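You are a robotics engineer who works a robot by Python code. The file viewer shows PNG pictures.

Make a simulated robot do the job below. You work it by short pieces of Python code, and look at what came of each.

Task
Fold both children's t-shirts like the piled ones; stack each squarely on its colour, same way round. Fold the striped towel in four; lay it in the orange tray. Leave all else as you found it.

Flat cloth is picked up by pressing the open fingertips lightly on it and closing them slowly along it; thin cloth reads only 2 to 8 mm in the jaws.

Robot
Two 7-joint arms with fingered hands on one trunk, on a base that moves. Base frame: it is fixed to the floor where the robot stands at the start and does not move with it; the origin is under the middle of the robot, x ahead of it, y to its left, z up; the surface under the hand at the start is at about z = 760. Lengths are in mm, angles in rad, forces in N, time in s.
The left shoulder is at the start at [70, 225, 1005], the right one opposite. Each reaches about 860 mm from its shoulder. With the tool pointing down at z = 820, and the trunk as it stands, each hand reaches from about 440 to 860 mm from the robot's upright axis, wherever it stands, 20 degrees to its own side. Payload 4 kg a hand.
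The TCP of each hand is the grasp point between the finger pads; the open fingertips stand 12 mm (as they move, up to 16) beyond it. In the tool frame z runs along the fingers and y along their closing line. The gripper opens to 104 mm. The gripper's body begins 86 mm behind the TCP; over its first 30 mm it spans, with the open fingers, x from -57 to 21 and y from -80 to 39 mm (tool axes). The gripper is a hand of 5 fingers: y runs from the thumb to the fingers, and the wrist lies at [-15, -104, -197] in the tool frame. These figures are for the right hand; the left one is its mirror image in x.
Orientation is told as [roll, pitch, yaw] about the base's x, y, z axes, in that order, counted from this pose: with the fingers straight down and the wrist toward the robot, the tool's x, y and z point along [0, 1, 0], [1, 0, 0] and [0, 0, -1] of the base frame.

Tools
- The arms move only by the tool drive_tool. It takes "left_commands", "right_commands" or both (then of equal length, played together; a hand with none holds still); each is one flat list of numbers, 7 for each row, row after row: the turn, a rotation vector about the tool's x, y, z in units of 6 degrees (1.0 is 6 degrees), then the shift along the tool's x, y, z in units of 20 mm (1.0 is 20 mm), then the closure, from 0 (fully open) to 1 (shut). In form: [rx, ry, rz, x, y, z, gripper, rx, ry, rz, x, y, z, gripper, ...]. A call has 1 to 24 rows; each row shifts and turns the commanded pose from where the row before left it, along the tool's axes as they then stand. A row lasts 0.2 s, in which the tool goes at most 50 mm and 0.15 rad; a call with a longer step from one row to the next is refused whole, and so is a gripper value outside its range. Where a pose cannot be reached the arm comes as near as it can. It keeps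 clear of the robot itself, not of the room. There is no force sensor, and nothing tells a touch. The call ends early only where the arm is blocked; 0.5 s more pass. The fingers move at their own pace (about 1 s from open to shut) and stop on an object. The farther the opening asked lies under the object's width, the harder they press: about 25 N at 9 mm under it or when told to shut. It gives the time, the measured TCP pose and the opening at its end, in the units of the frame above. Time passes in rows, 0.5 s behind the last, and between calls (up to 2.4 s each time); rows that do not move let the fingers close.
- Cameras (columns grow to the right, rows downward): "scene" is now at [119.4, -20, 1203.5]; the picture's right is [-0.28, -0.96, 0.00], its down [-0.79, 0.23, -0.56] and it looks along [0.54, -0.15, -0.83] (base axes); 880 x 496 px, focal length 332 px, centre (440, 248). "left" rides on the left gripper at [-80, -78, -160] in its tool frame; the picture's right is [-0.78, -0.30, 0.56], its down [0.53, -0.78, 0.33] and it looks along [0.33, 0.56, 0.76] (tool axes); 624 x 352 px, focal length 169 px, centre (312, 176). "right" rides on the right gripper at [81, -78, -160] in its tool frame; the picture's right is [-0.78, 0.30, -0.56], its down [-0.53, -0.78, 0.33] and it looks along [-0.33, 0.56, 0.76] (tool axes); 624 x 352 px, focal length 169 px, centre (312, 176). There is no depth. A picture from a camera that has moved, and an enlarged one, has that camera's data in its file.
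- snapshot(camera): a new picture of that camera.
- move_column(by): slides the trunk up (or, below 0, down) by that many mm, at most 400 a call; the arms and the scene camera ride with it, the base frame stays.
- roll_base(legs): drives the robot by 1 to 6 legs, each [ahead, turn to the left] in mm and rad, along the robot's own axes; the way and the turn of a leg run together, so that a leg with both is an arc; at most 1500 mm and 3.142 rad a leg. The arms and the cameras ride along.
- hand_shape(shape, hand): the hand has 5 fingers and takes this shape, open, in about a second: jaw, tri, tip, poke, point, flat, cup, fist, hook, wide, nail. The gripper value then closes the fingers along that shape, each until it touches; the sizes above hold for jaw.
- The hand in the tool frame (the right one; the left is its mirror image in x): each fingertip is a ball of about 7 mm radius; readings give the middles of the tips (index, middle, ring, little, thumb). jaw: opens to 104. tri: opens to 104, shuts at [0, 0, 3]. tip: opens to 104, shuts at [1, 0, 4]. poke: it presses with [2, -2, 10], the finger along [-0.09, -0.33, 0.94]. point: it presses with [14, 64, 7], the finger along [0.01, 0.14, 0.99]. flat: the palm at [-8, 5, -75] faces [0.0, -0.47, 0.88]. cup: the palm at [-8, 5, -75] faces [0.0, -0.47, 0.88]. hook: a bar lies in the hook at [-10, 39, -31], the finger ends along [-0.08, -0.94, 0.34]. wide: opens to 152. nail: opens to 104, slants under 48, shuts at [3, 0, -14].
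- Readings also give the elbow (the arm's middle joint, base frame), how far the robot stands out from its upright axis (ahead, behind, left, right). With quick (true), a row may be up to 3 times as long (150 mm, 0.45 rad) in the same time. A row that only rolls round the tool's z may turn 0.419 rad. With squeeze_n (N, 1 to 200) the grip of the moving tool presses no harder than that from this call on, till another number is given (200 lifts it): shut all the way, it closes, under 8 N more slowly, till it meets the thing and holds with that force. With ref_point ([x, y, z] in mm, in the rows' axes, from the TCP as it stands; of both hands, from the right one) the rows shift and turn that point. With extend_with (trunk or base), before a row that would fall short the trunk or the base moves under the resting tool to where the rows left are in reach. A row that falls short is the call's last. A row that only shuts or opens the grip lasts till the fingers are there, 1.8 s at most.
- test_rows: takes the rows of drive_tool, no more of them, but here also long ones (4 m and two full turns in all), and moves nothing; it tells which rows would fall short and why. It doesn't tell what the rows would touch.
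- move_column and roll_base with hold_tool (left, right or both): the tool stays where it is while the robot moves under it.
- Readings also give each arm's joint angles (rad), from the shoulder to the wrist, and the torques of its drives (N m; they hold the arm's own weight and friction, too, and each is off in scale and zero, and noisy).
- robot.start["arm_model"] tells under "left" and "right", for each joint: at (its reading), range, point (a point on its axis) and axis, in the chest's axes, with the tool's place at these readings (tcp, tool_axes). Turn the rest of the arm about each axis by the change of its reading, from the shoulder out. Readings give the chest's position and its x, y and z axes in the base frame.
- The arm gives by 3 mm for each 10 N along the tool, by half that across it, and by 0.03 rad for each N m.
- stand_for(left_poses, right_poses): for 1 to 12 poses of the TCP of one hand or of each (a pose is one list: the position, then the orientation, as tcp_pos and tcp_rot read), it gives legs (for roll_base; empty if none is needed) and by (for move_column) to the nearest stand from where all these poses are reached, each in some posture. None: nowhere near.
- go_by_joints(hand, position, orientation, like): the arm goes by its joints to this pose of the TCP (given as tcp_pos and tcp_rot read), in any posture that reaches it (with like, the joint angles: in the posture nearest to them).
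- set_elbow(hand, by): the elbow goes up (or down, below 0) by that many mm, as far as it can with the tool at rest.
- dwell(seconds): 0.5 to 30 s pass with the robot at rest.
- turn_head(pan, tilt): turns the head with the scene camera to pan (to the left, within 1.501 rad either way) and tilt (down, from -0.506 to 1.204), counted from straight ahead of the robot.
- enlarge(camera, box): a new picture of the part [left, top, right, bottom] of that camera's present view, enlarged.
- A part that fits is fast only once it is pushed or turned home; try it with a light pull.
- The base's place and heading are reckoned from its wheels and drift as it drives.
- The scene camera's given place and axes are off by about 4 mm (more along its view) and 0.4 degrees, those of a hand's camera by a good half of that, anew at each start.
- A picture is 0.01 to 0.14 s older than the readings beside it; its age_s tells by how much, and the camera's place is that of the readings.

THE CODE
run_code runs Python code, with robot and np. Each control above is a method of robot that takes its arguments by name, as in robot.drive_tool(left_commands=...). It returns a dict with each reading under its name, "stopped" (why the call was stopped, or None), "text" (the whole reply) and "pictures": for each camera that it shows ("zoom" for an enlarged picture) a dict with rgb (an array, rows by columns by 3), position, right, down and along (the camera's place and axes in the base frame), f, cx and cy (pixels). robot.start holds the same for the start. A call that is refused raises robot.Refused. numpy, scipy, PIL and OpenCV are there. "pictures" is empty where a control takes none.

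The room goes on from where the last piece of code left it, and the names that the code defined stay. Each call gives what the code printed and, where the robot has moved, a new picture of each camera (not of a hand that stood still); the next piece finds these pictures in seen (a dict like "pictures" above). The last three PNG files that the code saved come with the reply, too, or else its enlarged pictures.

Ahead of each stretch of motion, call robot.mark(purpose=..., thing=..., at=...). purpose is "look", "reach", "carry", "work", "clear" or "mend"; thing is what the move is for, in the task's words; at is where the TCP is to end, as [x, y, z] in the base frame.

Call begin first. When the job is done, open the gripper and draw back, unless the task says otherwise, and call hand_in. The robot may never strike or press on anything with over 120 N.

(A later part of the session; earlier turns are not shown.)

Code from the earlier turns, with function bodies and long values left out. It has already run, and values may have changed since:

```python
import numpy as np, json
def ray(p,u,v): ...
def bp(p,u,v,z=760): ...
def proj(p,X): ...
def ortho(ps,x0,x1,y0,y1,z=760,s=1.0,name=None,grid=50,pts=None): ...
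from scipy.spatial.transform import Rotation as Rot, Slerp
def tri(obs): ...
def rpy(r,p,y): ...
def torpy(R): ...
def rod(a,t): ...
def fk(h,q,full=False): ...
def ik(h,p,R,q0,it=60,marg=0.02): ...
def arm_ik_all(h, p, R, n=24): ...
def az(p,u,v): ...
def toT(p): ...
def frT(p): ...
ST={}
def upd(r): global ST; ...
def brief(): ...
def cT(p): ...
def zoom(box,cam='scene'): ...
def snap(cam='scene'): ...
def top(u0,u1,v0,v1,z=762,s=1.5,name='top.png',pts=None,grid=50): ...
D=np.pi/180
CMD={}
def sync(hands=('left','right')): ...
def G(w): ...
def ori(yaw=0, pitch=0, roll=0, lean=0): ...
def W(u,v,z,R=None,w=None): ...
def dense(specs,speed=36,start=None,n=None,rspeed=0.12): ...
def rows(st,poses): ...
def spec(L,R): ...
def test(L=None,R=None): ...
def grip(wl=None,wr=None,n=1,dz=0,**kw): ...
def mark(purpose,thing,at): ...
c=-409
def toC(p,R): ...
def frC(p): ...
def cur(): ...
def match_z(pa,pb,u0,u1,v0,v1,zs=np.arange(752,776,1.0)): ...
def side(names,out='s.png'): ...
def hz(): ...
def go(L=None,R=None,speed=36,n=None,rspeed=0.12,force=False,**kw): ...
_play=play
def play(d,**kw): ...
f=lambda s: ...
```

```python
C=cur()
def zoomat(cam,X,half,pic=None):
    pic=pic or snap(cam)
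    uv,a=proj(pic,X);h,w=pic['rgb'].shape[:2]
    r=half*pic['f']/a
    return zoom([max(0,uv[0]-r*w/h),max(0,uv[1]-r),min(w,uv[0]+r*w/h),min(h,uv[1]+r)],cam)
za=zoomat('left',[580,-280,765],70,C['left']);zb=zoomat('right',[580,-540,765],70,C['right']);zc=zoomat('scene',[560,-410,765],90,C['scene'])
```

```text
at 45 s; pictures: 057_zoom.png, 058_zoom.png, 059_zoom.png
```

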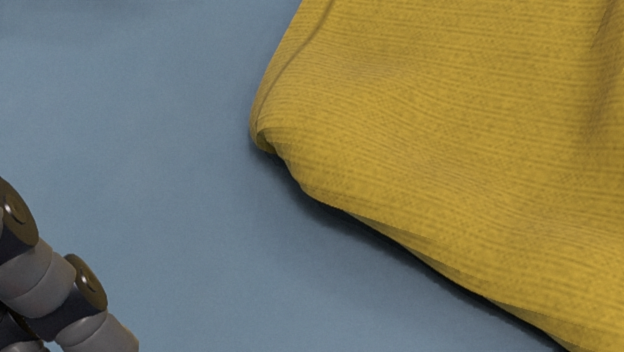

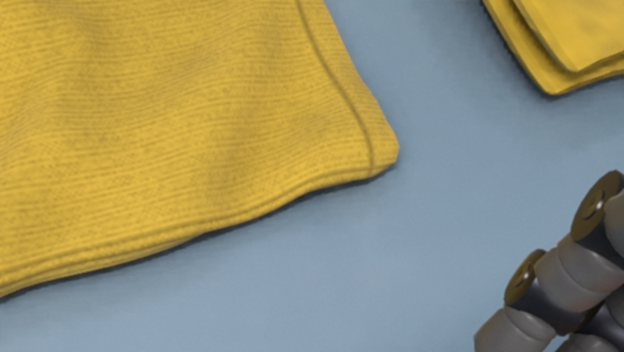

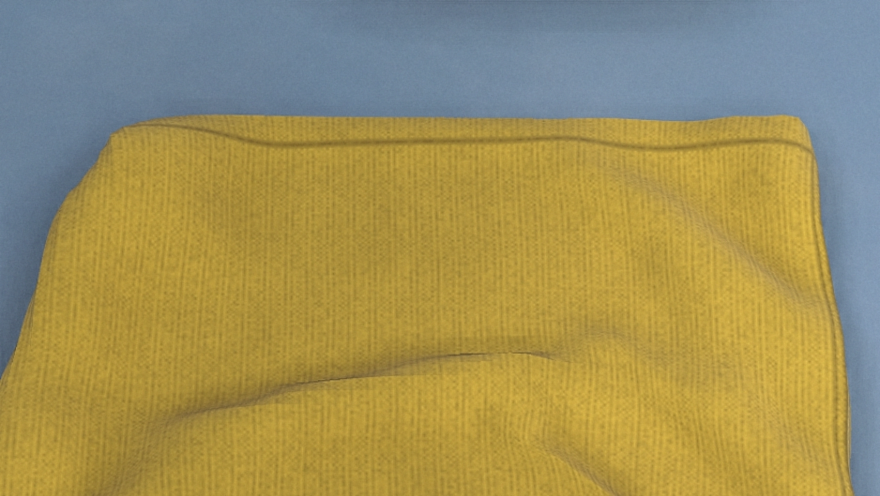

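```python
ZP=771
def pinch(L=None,R=None,w=38,z=ZP,hover=30,via=None,speed=40,nclose=5):
    # L,R = (u,v,Rmat)
    s={}
    for h,a in (('left',L),('right',R)):
        if a is None: continue
        zz_=a[3] if len(a)>3 else z
        s[h]=list((via or {}).get(h,[]))+[W(a[0],a[1],zz_+hover,a[2],w),W(a[0],a[1],zz_+5)]
    d=dense(s,speed)
    for h in d:
        x=dict(d[h][-1]);x['p']=x['p']-[0,0,5];d[h].append(x);d[h].append(dict(x))
        g0=x['g']
        for i in range(nclose):
            y=dict(x);y['g']=g0+(1-g0)*(i+1)/nclose;d[h].append(y)
    N=len(next(iter(d.values())));idx=np.unique(np.round(np.linspace(0,N-1,min(N,24))).astype(int))
    t=robot.test_rows(**{h+'_commands':rows(CMD[h],[d[h][i] for i in idx]) for h in d})['text']
    if 'every row is in reach' not in t: raise RuntimeError('not moved: '+t.split('fingertips')[0])
    return play(d)
mark("mend","yellow t-shirt",[602,-532,771])
pinch(R=(602,-532,ori(0)))
mark("mend","yellow t-shirt",[625,-680,800])
go(R=[W(615,-570,795),W(632,-680,800)],speed=22)
p,zz=top(200,740,-760,-160,s=1.4)
```

```text
rows 15 err {'right': array([-0.1,  1.1,  0.5])} w {'right': 10.1}
rows 9 err {'right': array([ 0.7,  2.1, -0.7])} w {'right': 0.0}
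at 52 s; pictures: scene, right, top.png
```

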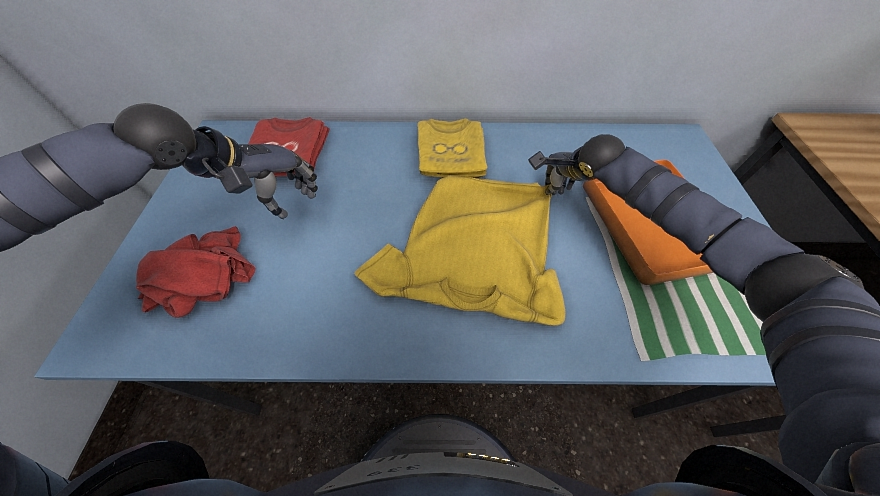

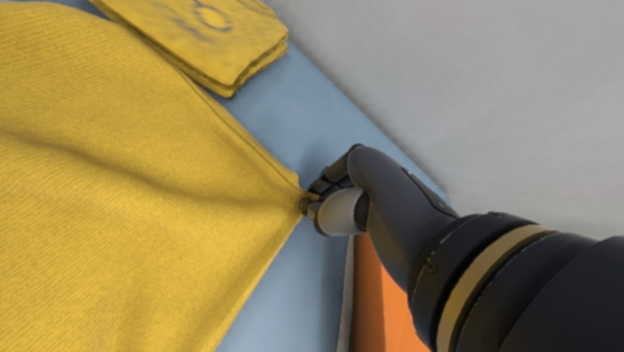

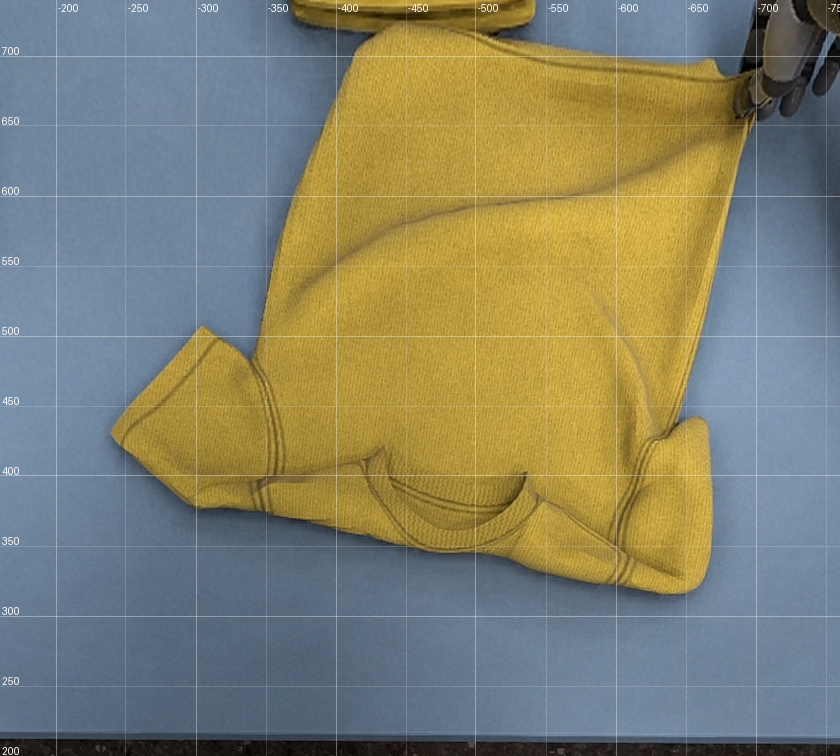

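```python
za=zoomat('left',[680,-420,765],70);zc=zoomat('scene',[680,-460,765],80);zb=zoomat('right',[700,-480,765],90)
```

```text
at 52 s; pictures: 068_zoom.png, 070_zoom.png, 072_zoom.png
```

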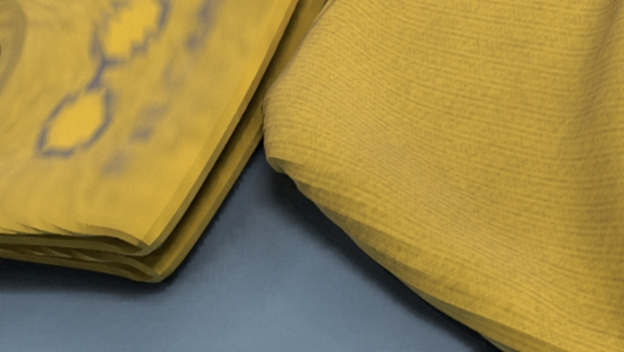

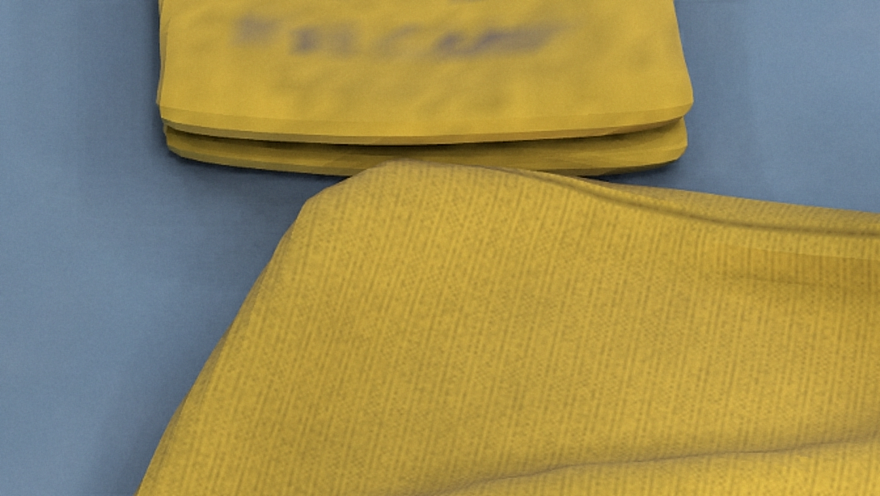

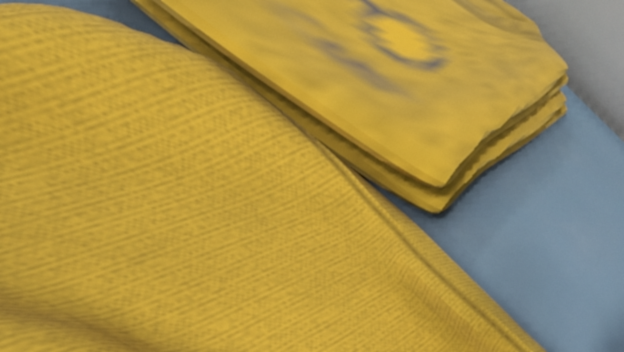

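```python
mark("mend","yellow t-shirt",[560,-540,1130])
go(R=[W(590,-610,950,ori(0,-5)),W(560,-540,1130,ori(0,-15))],speed=30)
zc=zoomat('scene',[540,-500,900],230);za=zoomat('left',[540,-500,860],200)
```

```text
rows 14 err {'right': array([-0.1,  2.2,  0. ])} w {'right': 0.0}
at 57 s; pictures: scene, right, 076_zoom.png, 078_zoom.png
```

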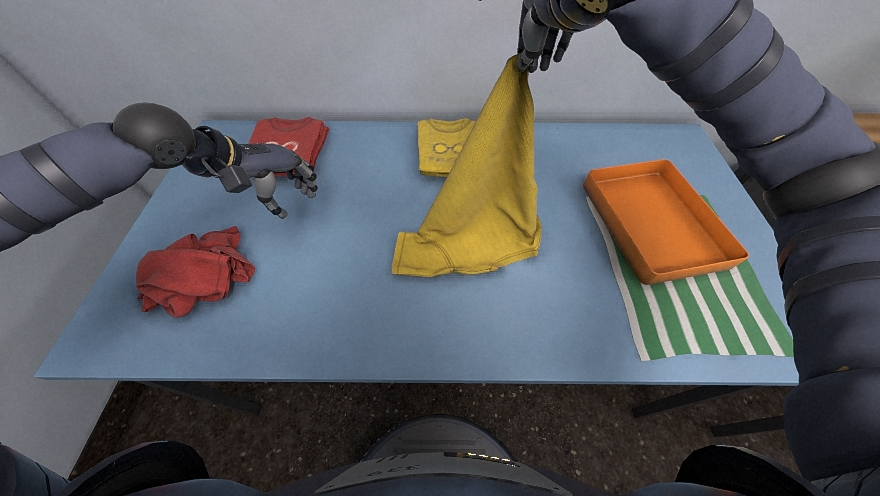

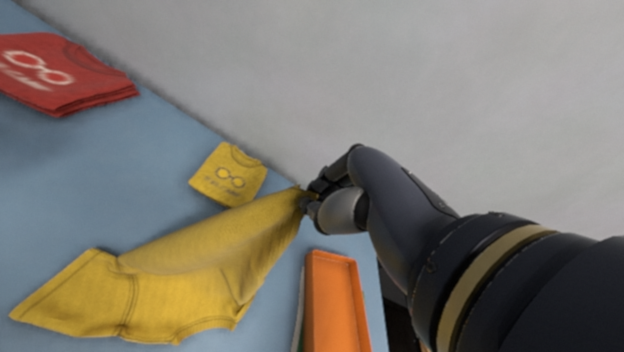

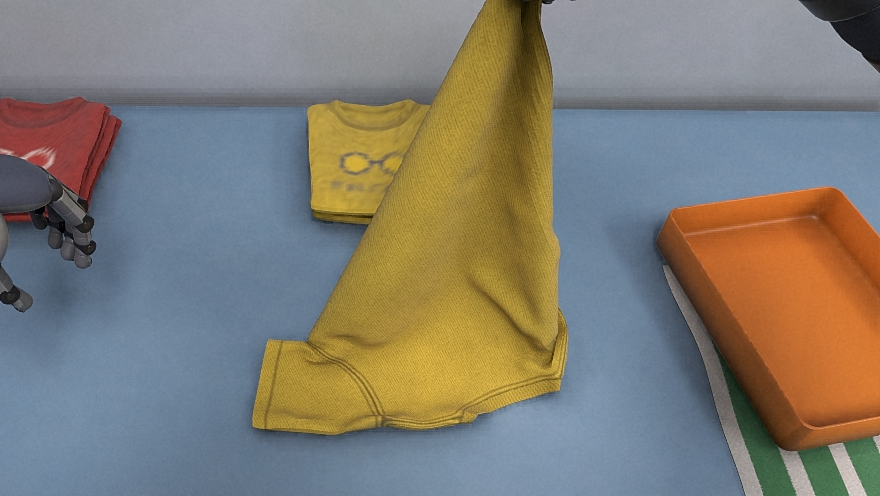

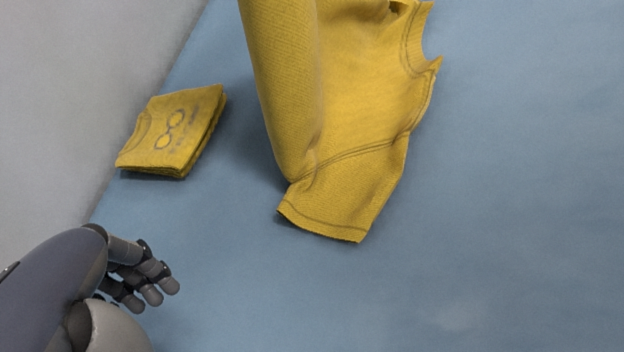

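```python
mark("mend","yellow t-shirt",[420,-700,830])
go(R=[W(600,-525,1095,ori(10,-12)),W(510,-615,950,ori(25,-5)),W(420,-700,830,ori(30,0))],speed=30)
p,zz=top(200,740,-800,-200,s=1.4)
```

```text
rows 16 err {'right': array([ 0.2,  0.9, -0.5])} w {'right': 0.0}
at 61 s; pictures: scene, right, top.png
```

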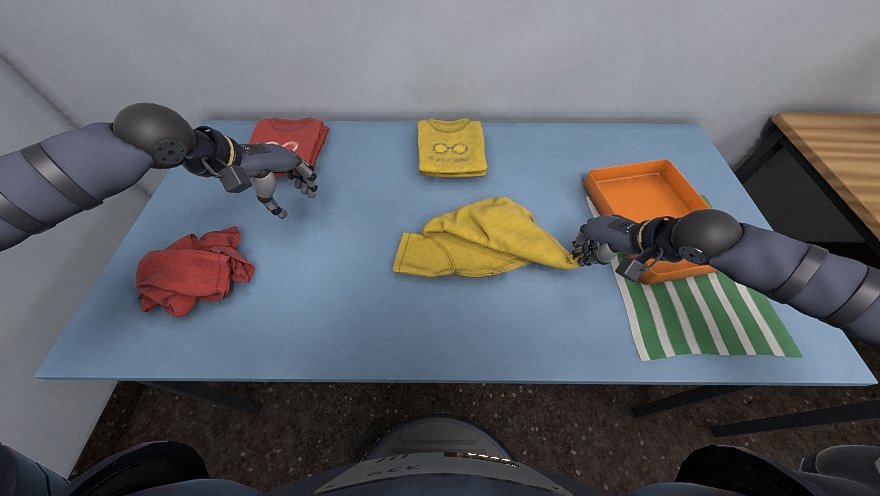

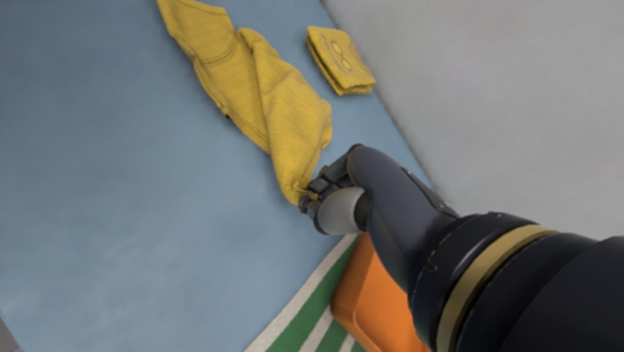

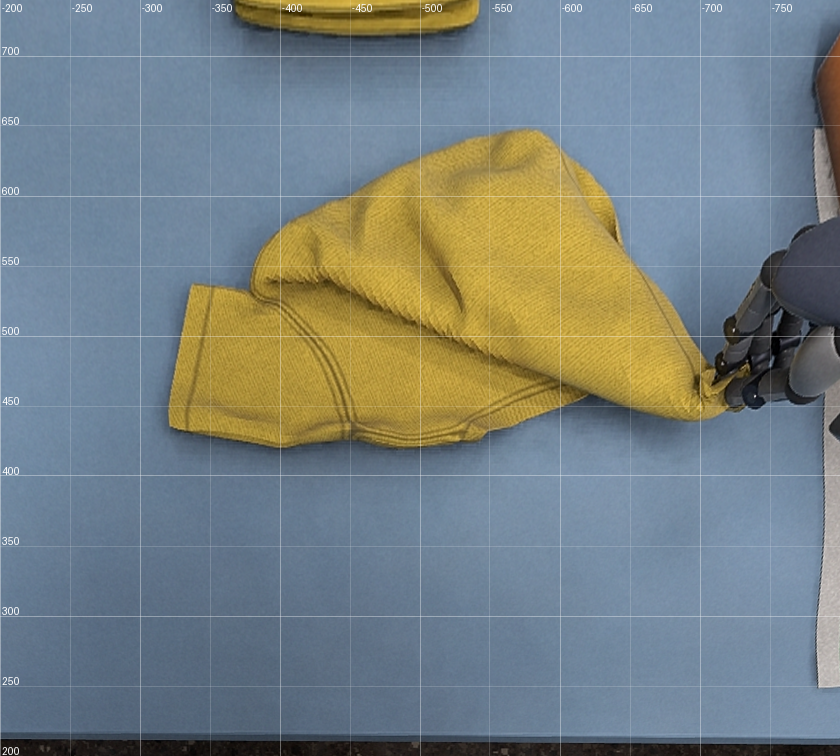

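```python
zc=zoomat('scene',[560,-560,780],100);zb=zoomat('right',[570,-600,780],110);za=zoomat('left',[570,-520,780],110)
```

```text
at 65 s; pictures: 086_zoom.png, 088_zoom.png, 090_zoom.png
```

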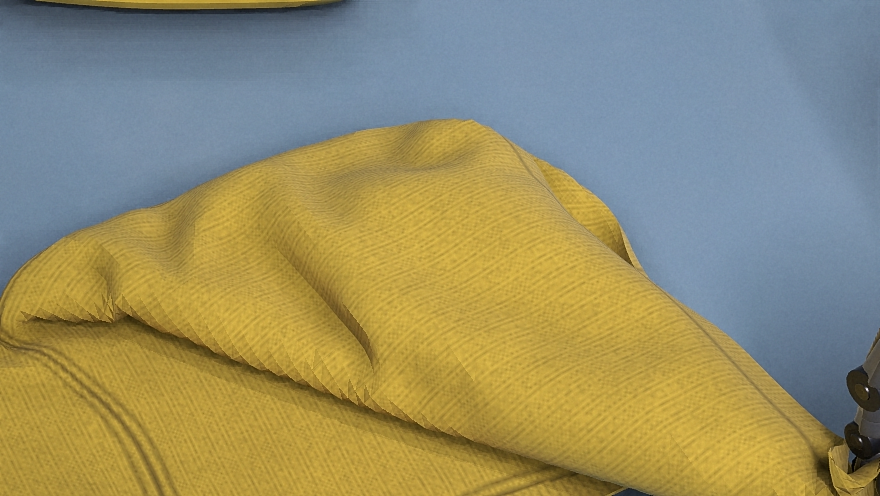

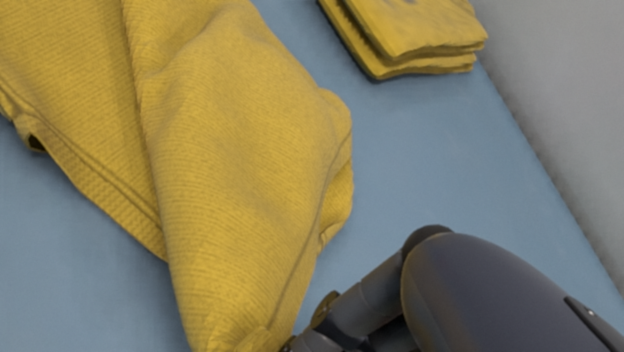

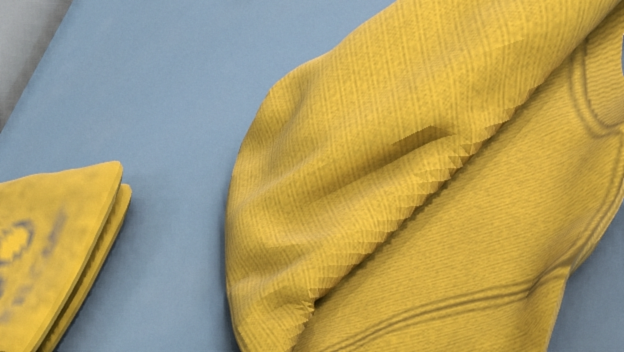

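```python
mark("mend","yellow t-shirt",[490,-480,1330])
go(R=[W(490,-600,1020,ori(45,-10)),W(490,-490,1330,ori(80,-35))],speed=34)
zc=zoomat('scene',[490,-480,1000],200);za=zoomat('left',[490,-480,1000],200)
```

```text
rows 18 err {'right': array([-0.1,  2.4,  0.3])} w {'right': 0.0}
at 71 s; pictures: scene, right, 094_zoom.png, 096_zoom.png
```

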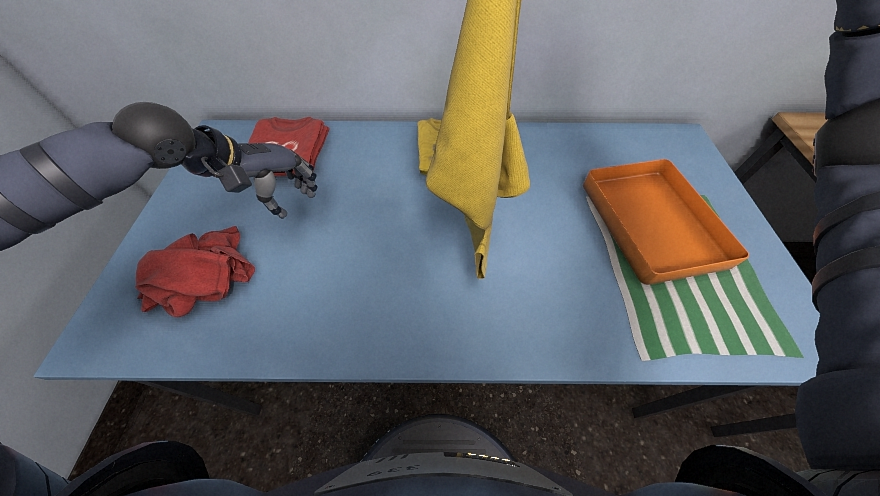

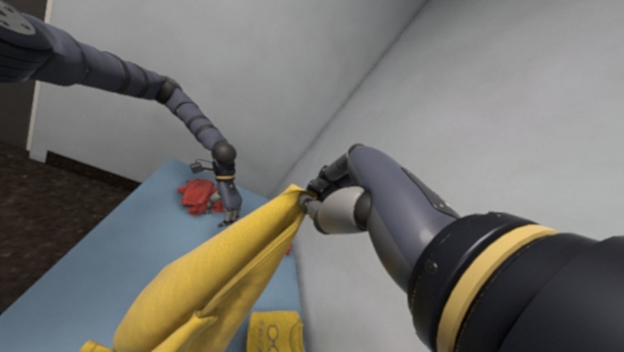

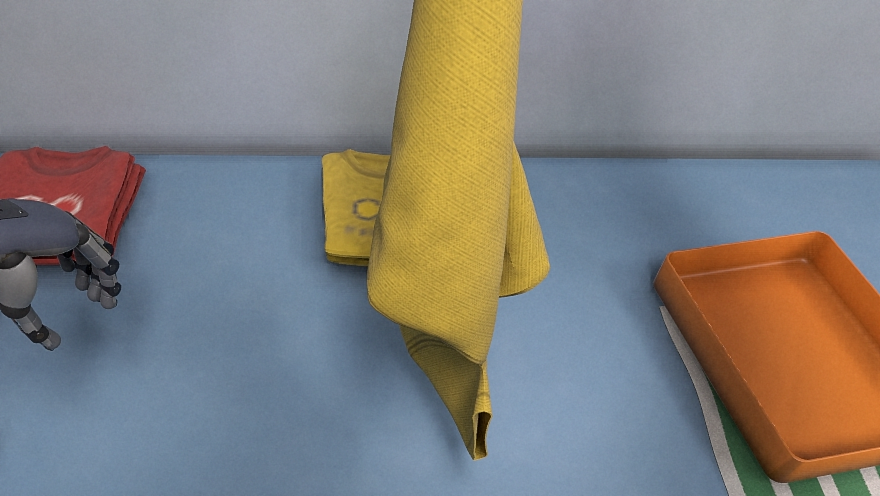

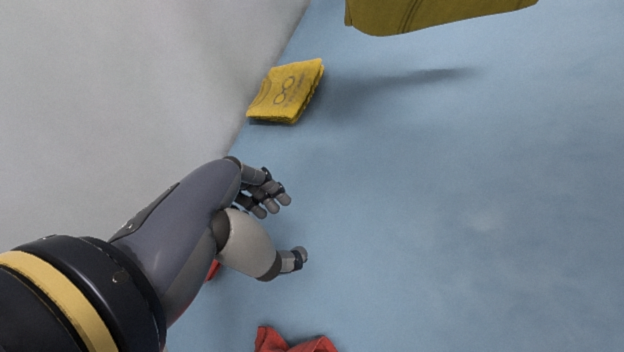

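```python
brief()
Lw=[W(500,-300,1010,ori(0,0,-75),70)]
Rw=[W(480,-500,1330,ori(150,-15))]
test(Lw,Rw)
Rw2=[W(480,-500,1330,Rot.from_euler('z',70*D).as_matrix()@ori(80,-35))]
test(Lw,Rw2);
```

```text
left T [ 480.8 -159.3  929.2] rpyT [-0.004  0.002 -0.611] w 45.8 elbowT [ 161.  106. 1135.] q [1.239, 1.208, -1.326, 1.953, 1.347, -0.913, 0.155]
right T [ 489.9 -487.6 1330.3] rpyT [ 0.002 -0.609  1.4  ] w 0.0 elbowT [ 318. -808. 1190.] q [1.571, 0.548, -0.648, 1.421, 1.983, -1.339, -0.379]
t 69.9 base [23.7, -422.9, 0.155] chest [25.2, -421.5, 1174.6] head [0.002, 0.977]
right hand would fall short: row 1 (row 1: joint 6 at its end (1 is at the shoulder); short by 5.0 mm and 0.489 rad; the last pose is in reach with the trunk moved by 200.0 mm; with extend_with the robot looks for a place from which the rows are in reach)
left fingertips at the last pose, as now bent (base frame): [[571.0, -221.0, 1014.0], [570.0, -217.0, 997.0], [570.0, -209.0, 983.0], [569.0, -193.0, 971.0], [511.0, -228.0, 1009.0]]
right fingertips at the last pose, as now bent (base frame): [[534.0, -417.0, 1328.0], [554.0, -411.0, 1330.0], [558.0, -394.0, 1329.0], [565.0, -381.0, 1342.0], [545.0, -423.0, 1332.0]]
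right hand would fall short: row 1 (row 1: joint 6 at its end (1 is at the shoulder); short by 5.0 mm and 0.471 rad; no clear posture reaches the last pose from here; it does with the base 100.0 mm ahead and 0.0 to the left and the trunk moved by 150.0; with extend_with the robot looks for a place from which the rows are in reach)
left fingertips at the last pose, as now bent (base frame): [[571.0, -221.0, 1014.0], [570.0, -217.0, 997.0], [570.0, -209.0, 983.0], [569.0, -193.0, 971.0], [511.0, -228.0, 1009.0]]
right fingertips at the last pose, as now bent (base frame): [[534.0, -417.0, 1334.0], [554.0, -411.0, 1329.0], [558.0, -394.0, 1330.0], [569.0, -382.0, 1341.0], [546.0, -424.0, 1333.0]]
at 74 s; pictures: scene
```

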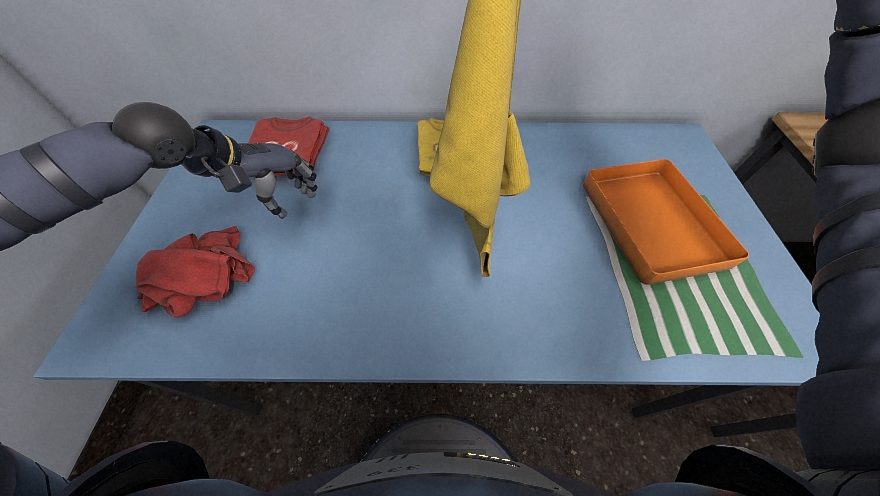

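```python
Lw=[W(470,-290,1010,ori(-15,0,-70),70)]
for yaw in (135,125,115):
    Rw=[W(420,-480,1320,ori(yaw,-35))]
    r=test(Lw,Rw)
    if 'every row' in r['text']: break
mark("mend","yellow t-shirt",[450,-420,1010])
go(Lw,Rw,speed=30)
za=zoomat('left',[420,-470,1020],140);zc=zoomat('scene',[420,-470,1000],150)
```

```text
every row is in reach
left fingertips at the last pose, as now bent (base frame): [[538.0, -224.0, 1013.0], [539.0, -218.0, 997.0], [541.0, -209.0, 984.0], [544.0, -193.0, 973.0], [479.0, -215.0, 1008.0]]
right fingertips at the last pose, as now bent (base frame): [[473.0, -403.0, 1324.0], [494.0, -402.0, 1319.0], [502.0, -386.0, 1320.0], [516.0, -378.0, 1331.0], [482.0, -412.0, 1323.0]]
rows 12 err {'left': array([ 1.5, -0. , -1.2]), 'right': array([0.5, 2. , 0.3])} w {'left': 69.2, 'right': 0.0}
at 78 s; pictures: scene, right, left, 105_zoom.png, 107_zoom.png
```

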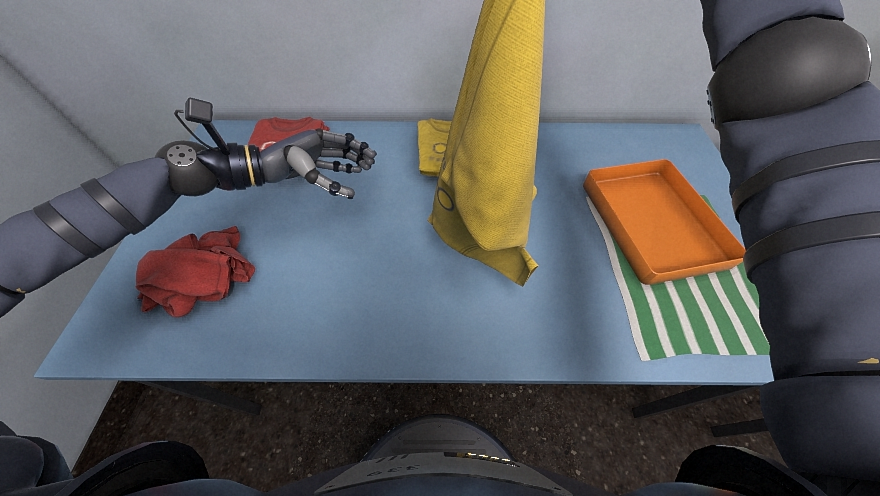

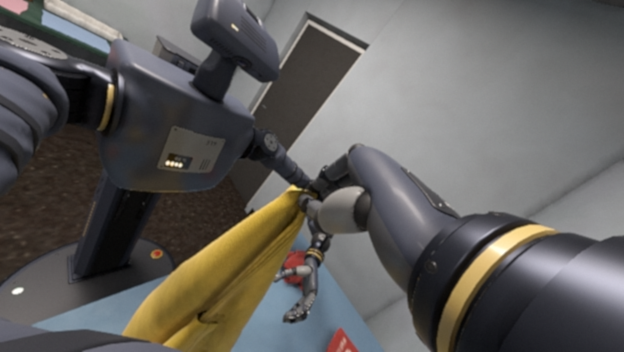

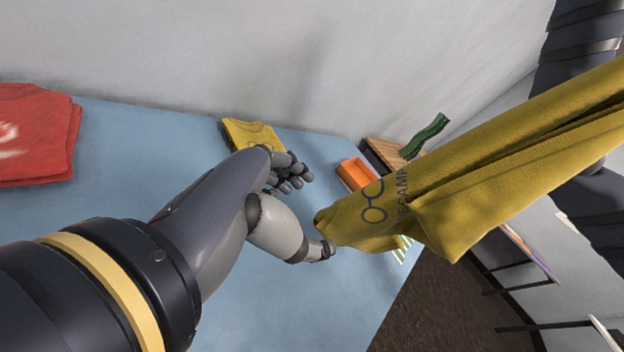

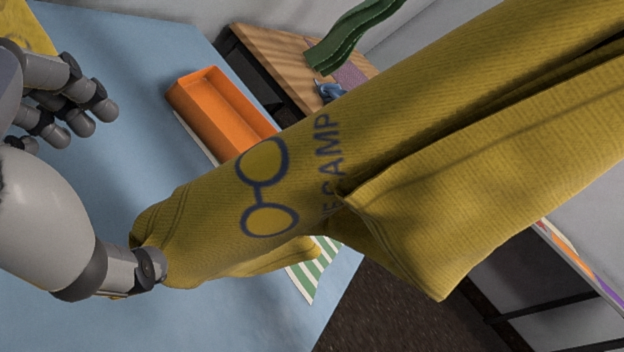

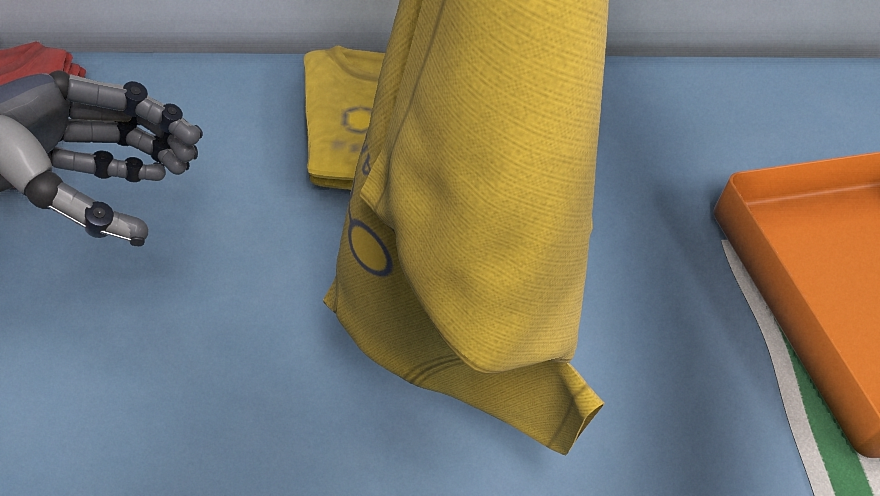

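```python
print('corner',tri([(za,340,197),(zc,360,195)]))
print('fold',tri([(za,440,301),(zc,485,372)]))
print('eye',tri([(za,269,221),(zc,371,248)]))
X=tri([(za,340,197),(zc,360,195)])[0]
za=zoomat('left',X,50);zc=zoomat('scene',X,60)
```

```text
corner (array([ 406.9, -418.7, 1049.7]), array([6., 6.]))
fold (array([ 310.5, -483. , 1030.2]), array([0.2, 0.2]))
eye (array([ 415.7, -424.4,  996.1]), array([7.2, 7.2]))
at 81 s; pictures: 110_zoom.png, 112_zoom.png
```

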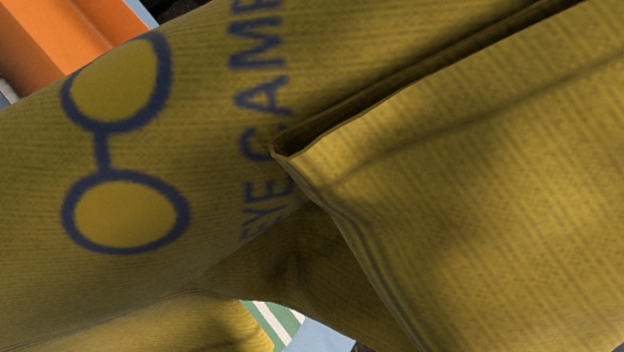

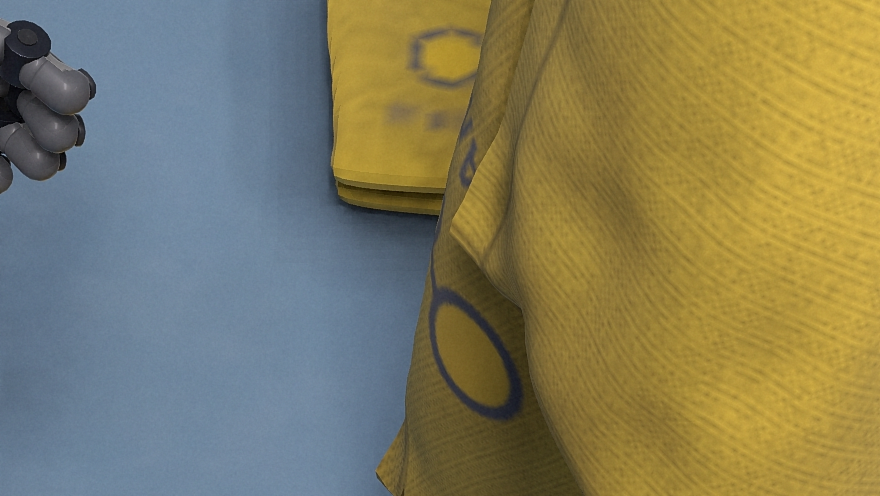

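```python
print('corner',tri([(za,273,153),(zc,450,231)]))
print('hemline/seam',tri([(za,320,197),(zc,482,266)]))
print('eye',tri([(za,126,211),(zc,475,353)]))
print('C',tri([(za,268,170),(zc,467,165)]))
def epi(pa,u,v,pb,pts):
    # nearest point along polyline pts in pb to the ray of (u,v) in pa
    best=None
    for (a,b) in zip(pts[:-1],pts[1:]):
        for t in np.linspace(0,1,30):
            q=np.array(a)*(1-t)+np.array(b)*t
            X,r=tri([(pa,u,v),(pb,*q)])
            if best is None or r[0]<best[1]: best=(X,r[0],q)
    return best
print('hem edge',epi(za,400,90,zc,[(450,231),(495,140),(520,60),(535,0)]))
print('hem line',epi(za,420,150,zc,[(482,266),(503,232),(515,150),(545,60),(570,0)]))
print('side',epi(za,375,280,zc,[(482,266),(524,308),(530,380),(580,490)]))
brief()
```

```text
corner (array([ 417.9, -420.5, 1044.9]), array([0.3, 0.3]))
hemline/seam (array([ 402.3, -427.7, 1046.2]), array([2.1, 2.1]))
eye (array([ 425.8, -427.2,  990.6]), array([0.8, 0.8]))
C (array([ 421.7, -421.5, 1048.9]), array([11.2, 11.2]))
hem edge (array([ 414.8, -431.6, 1079.9]), np.float64(0.1), array([497.5862069 , 131.72413793]))
hem line (array([ 398.8, -433.7, 1072.6]), np.float64(0.0), array([507.13793103, 203.72413793]))
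side (array([ 373. , -440.9, 1036.9]), np.float64(0.1), array([535.17241379, 391.37931034]))
left T [ 471.5 -290.  1008.8] rpyT [-1.222  0.002 -0.26 ] w 69.2 elbowT [ 163.   94. 1085.] q [0.913, 1.124, -1.096, 1.836, 2.386, -0.541, 0.162]
right T [ 420.5 -478.  1320.3] rpyT [ 0.004 -0.611  2.354] w 0.0 elbowT [ 353. -702. 1222.] q [1.669, 0.208, -0.672, 0.883, 2.487, -2.009, -0.888]
t 76.5 base [23.7, -422.9, 0.155] chest [25.3, -421.4, 1174.9] head [0.002, 0.977]
at 81 s; pictures: none, as the robot has not moved
```

```python
Rg=ori(-42,0,-80);tg=np.array([403,-432,1061.]);a=Rg[:,2]
mark("mend","yellow t-shirt",tg)
go(L=[W(*(tg-65*a),Rg,42),W(*(tg-30*a)),W(*tg)],speed=22)
za=zoomat('left',tg,50);zc=zoomat('scene',tg,60)
```

```text
rows 10 err {'left': array([ 1.4, -0. , -0.9])} w {'left': 42.8}
at 85 s; pictures: scene, left, 116_zoom.png, 118_zoom.png
```

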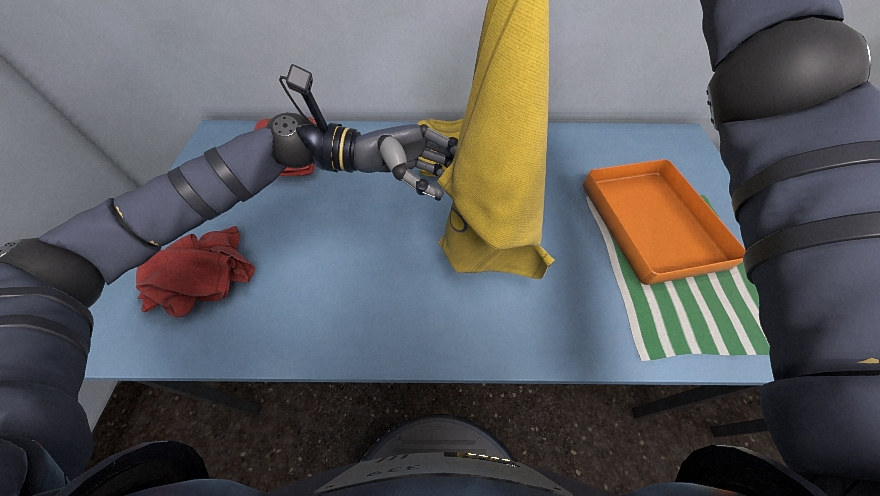

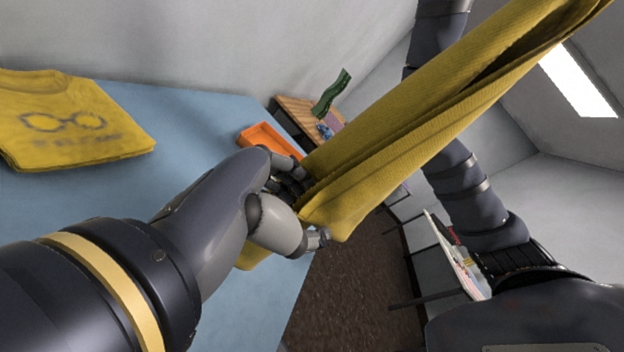

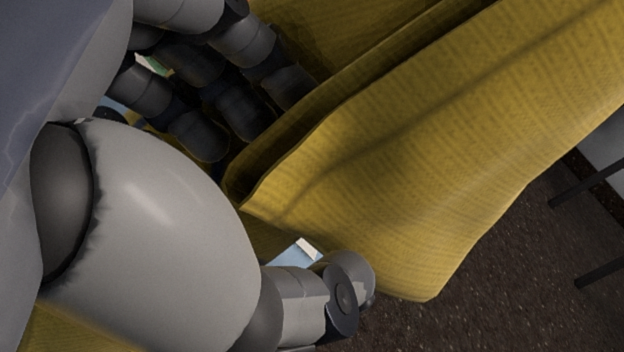

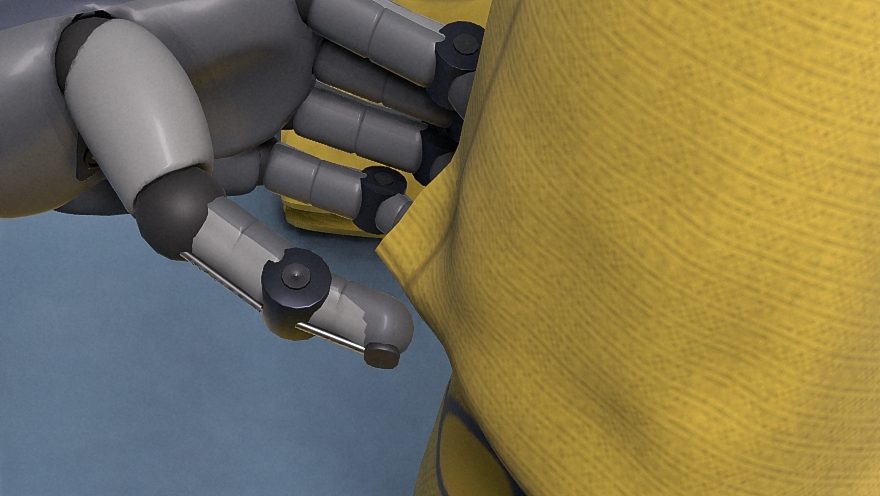

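```python
X=tri([(za,240,206),(zc,376,250)]);print(X, Rg.T@(X[0]-tg))
go(L=[W(*(tg+8*a),w=20)],n=2)
grip(wl=0,n=2)
za=zoomat('left',tg,50);zc=zoomat('scene',tg,60);print(ST['left_fingertips'])
```

```text
(array([ 413.6, -415.2, 1049.9]), array([0.9, 0.9])) [ 14.33098366  -3.36405904 -17.35269472]
rows 2 err {'left': array([ 0.9, -0.5, -0.6])} w {'left': 25.6}
rows 2 err {'left': array([ 1.2, -0.3, -0.5])} w {'left': 11.4}
[[-5.2, 13.0, 3.3], [10.9, 10.5, 2.4], [27.8, 8.9, -0.2], [43.6, 10.8, -11.9], [-1.1, -0.6, -2.4]]
at 92 s; pictures: scene, left, 124_zoom.png, 126_zoom.png
```

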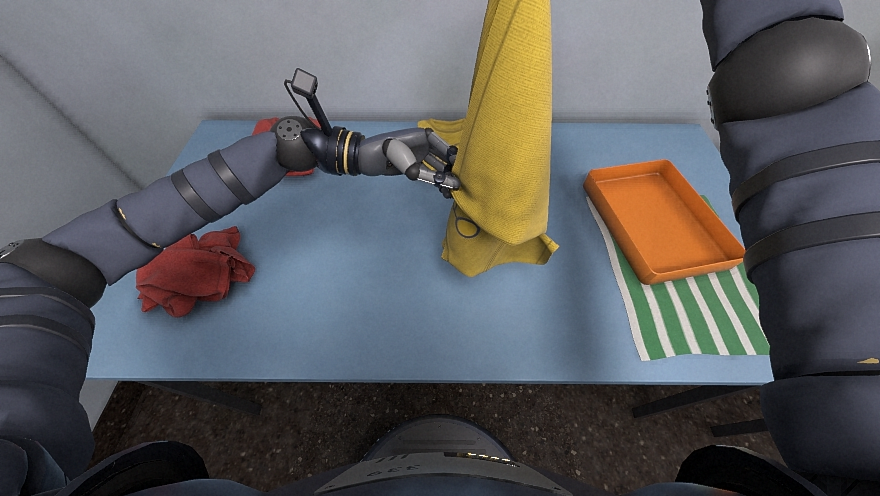

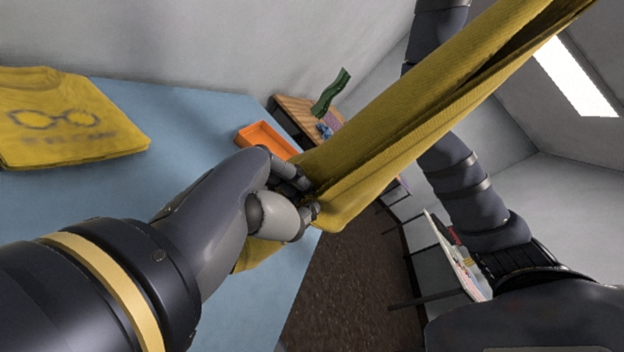

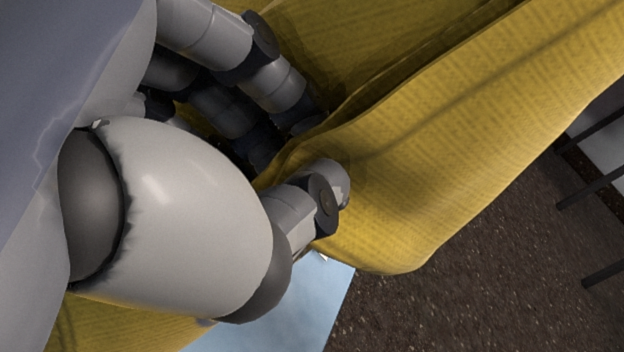

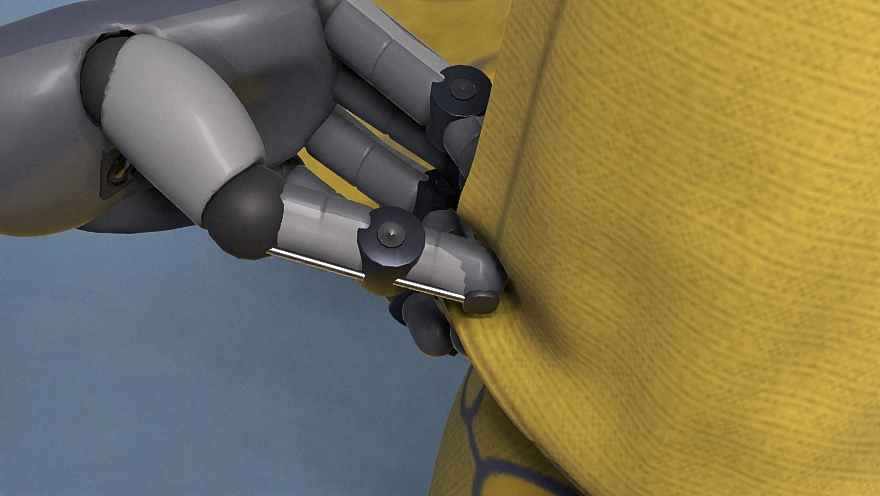

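```python
c=-420
Lw=[W(420,-340,1130,ori(-30,-15,-45)),W(440,c+140,1240,ori(-15,-25,0))]
Rw=[W(430,-520,1300,ori(75,-30)),W(440,c-140,1240,ori(15,-25,0))]
d=dense(spec(Lw,Rw),30)
print([round(np.linalg.norm(a['p']-b['p'])) for a,b in zip(d['left'],d['right'])])
mark("mend","yellow t-shirt",[440,c+140,1240])
go(Lw,Rw,speed=30,rspeed=0.135)
brief()
```

```text
[263, 260, 257, 255, 252, 250, 249, 248, 248, 248, 248, 249, 251, 253, 257, 262, 268, 276, 280]
rows 17 err {'left': array([ 2.5, -0.4, -0.1]), 'right': array([0.7, 2.1, 0. ])} w {'left': 5.3, 'right': 0.0}
left T [ 442.5 -280.4 1239.9] rpyT [ 0.002 -0.431 -0.262] w 5.3 elbowT [ 217.   64. 1264.] q [1.981, 0.96, -1.255, 2.238, 1.225, -1.395, 1.079]
right T [ 440.7 -557.9 1240. ] rpyT [ 0.002 -0.436  0.269] w 0.0 elbowT [ 242. -894. 1232.] q [1.78, 0.902, -1.021, 2.244, 1.171, -1.518, 1.033]
t 96.0 base [23.7, -422.9, 0.155] chest [25.2, -421.5, 1176.4] head [0.002, 0.977]
at 96 s; pictures: scene, right, left
```

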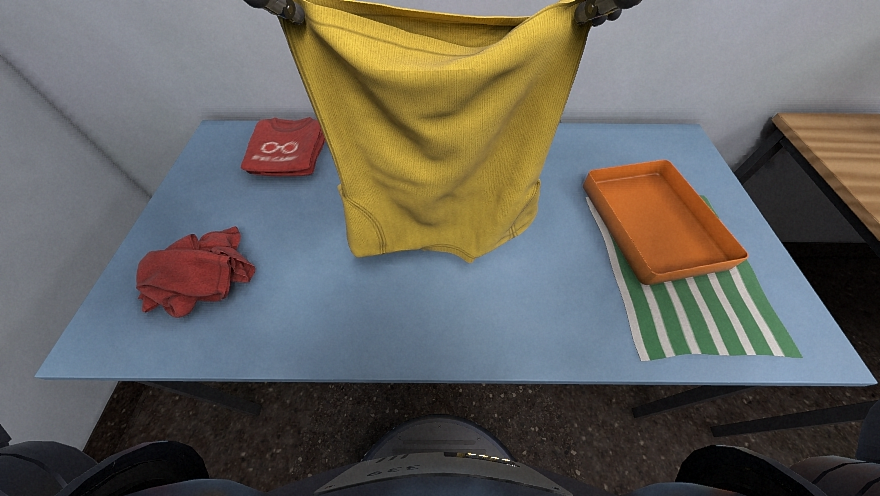

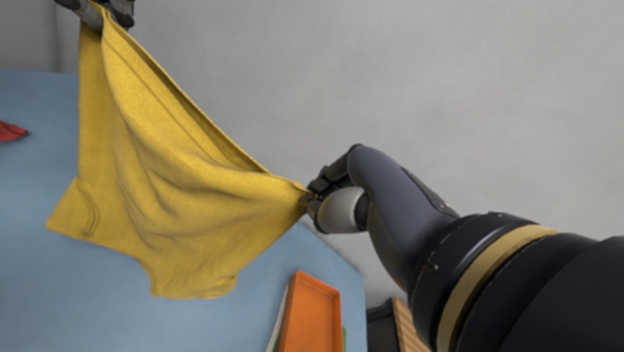

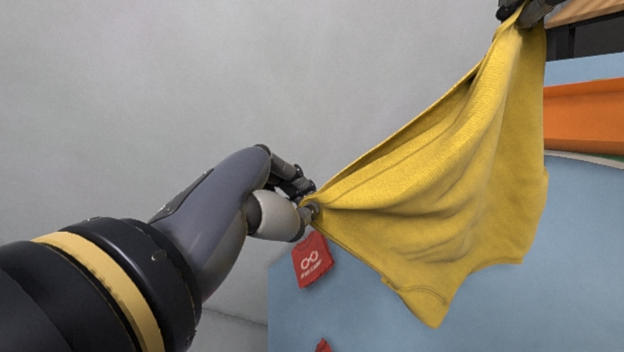

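```python
go([W(440,c+150,1240)],[W(440,c-150,1240)],n=3)
zc=zoomat('scene',[440,c,900],150);za=zoomat('left',[440,c+60,880],170);zb=zoomat('right',[440,c-60,880],170)
```

```text
rows 3 err {'left': array([ 1.8, -0.8, -0.6]), 'right': array([0.5, 2.4, 0.1])} w {'left': 1.3, 'right': 0.0}
at 102 s; pictures: scene, right, left, 134_zoom.png, 136_zoom.png, 138_zoom.png
```

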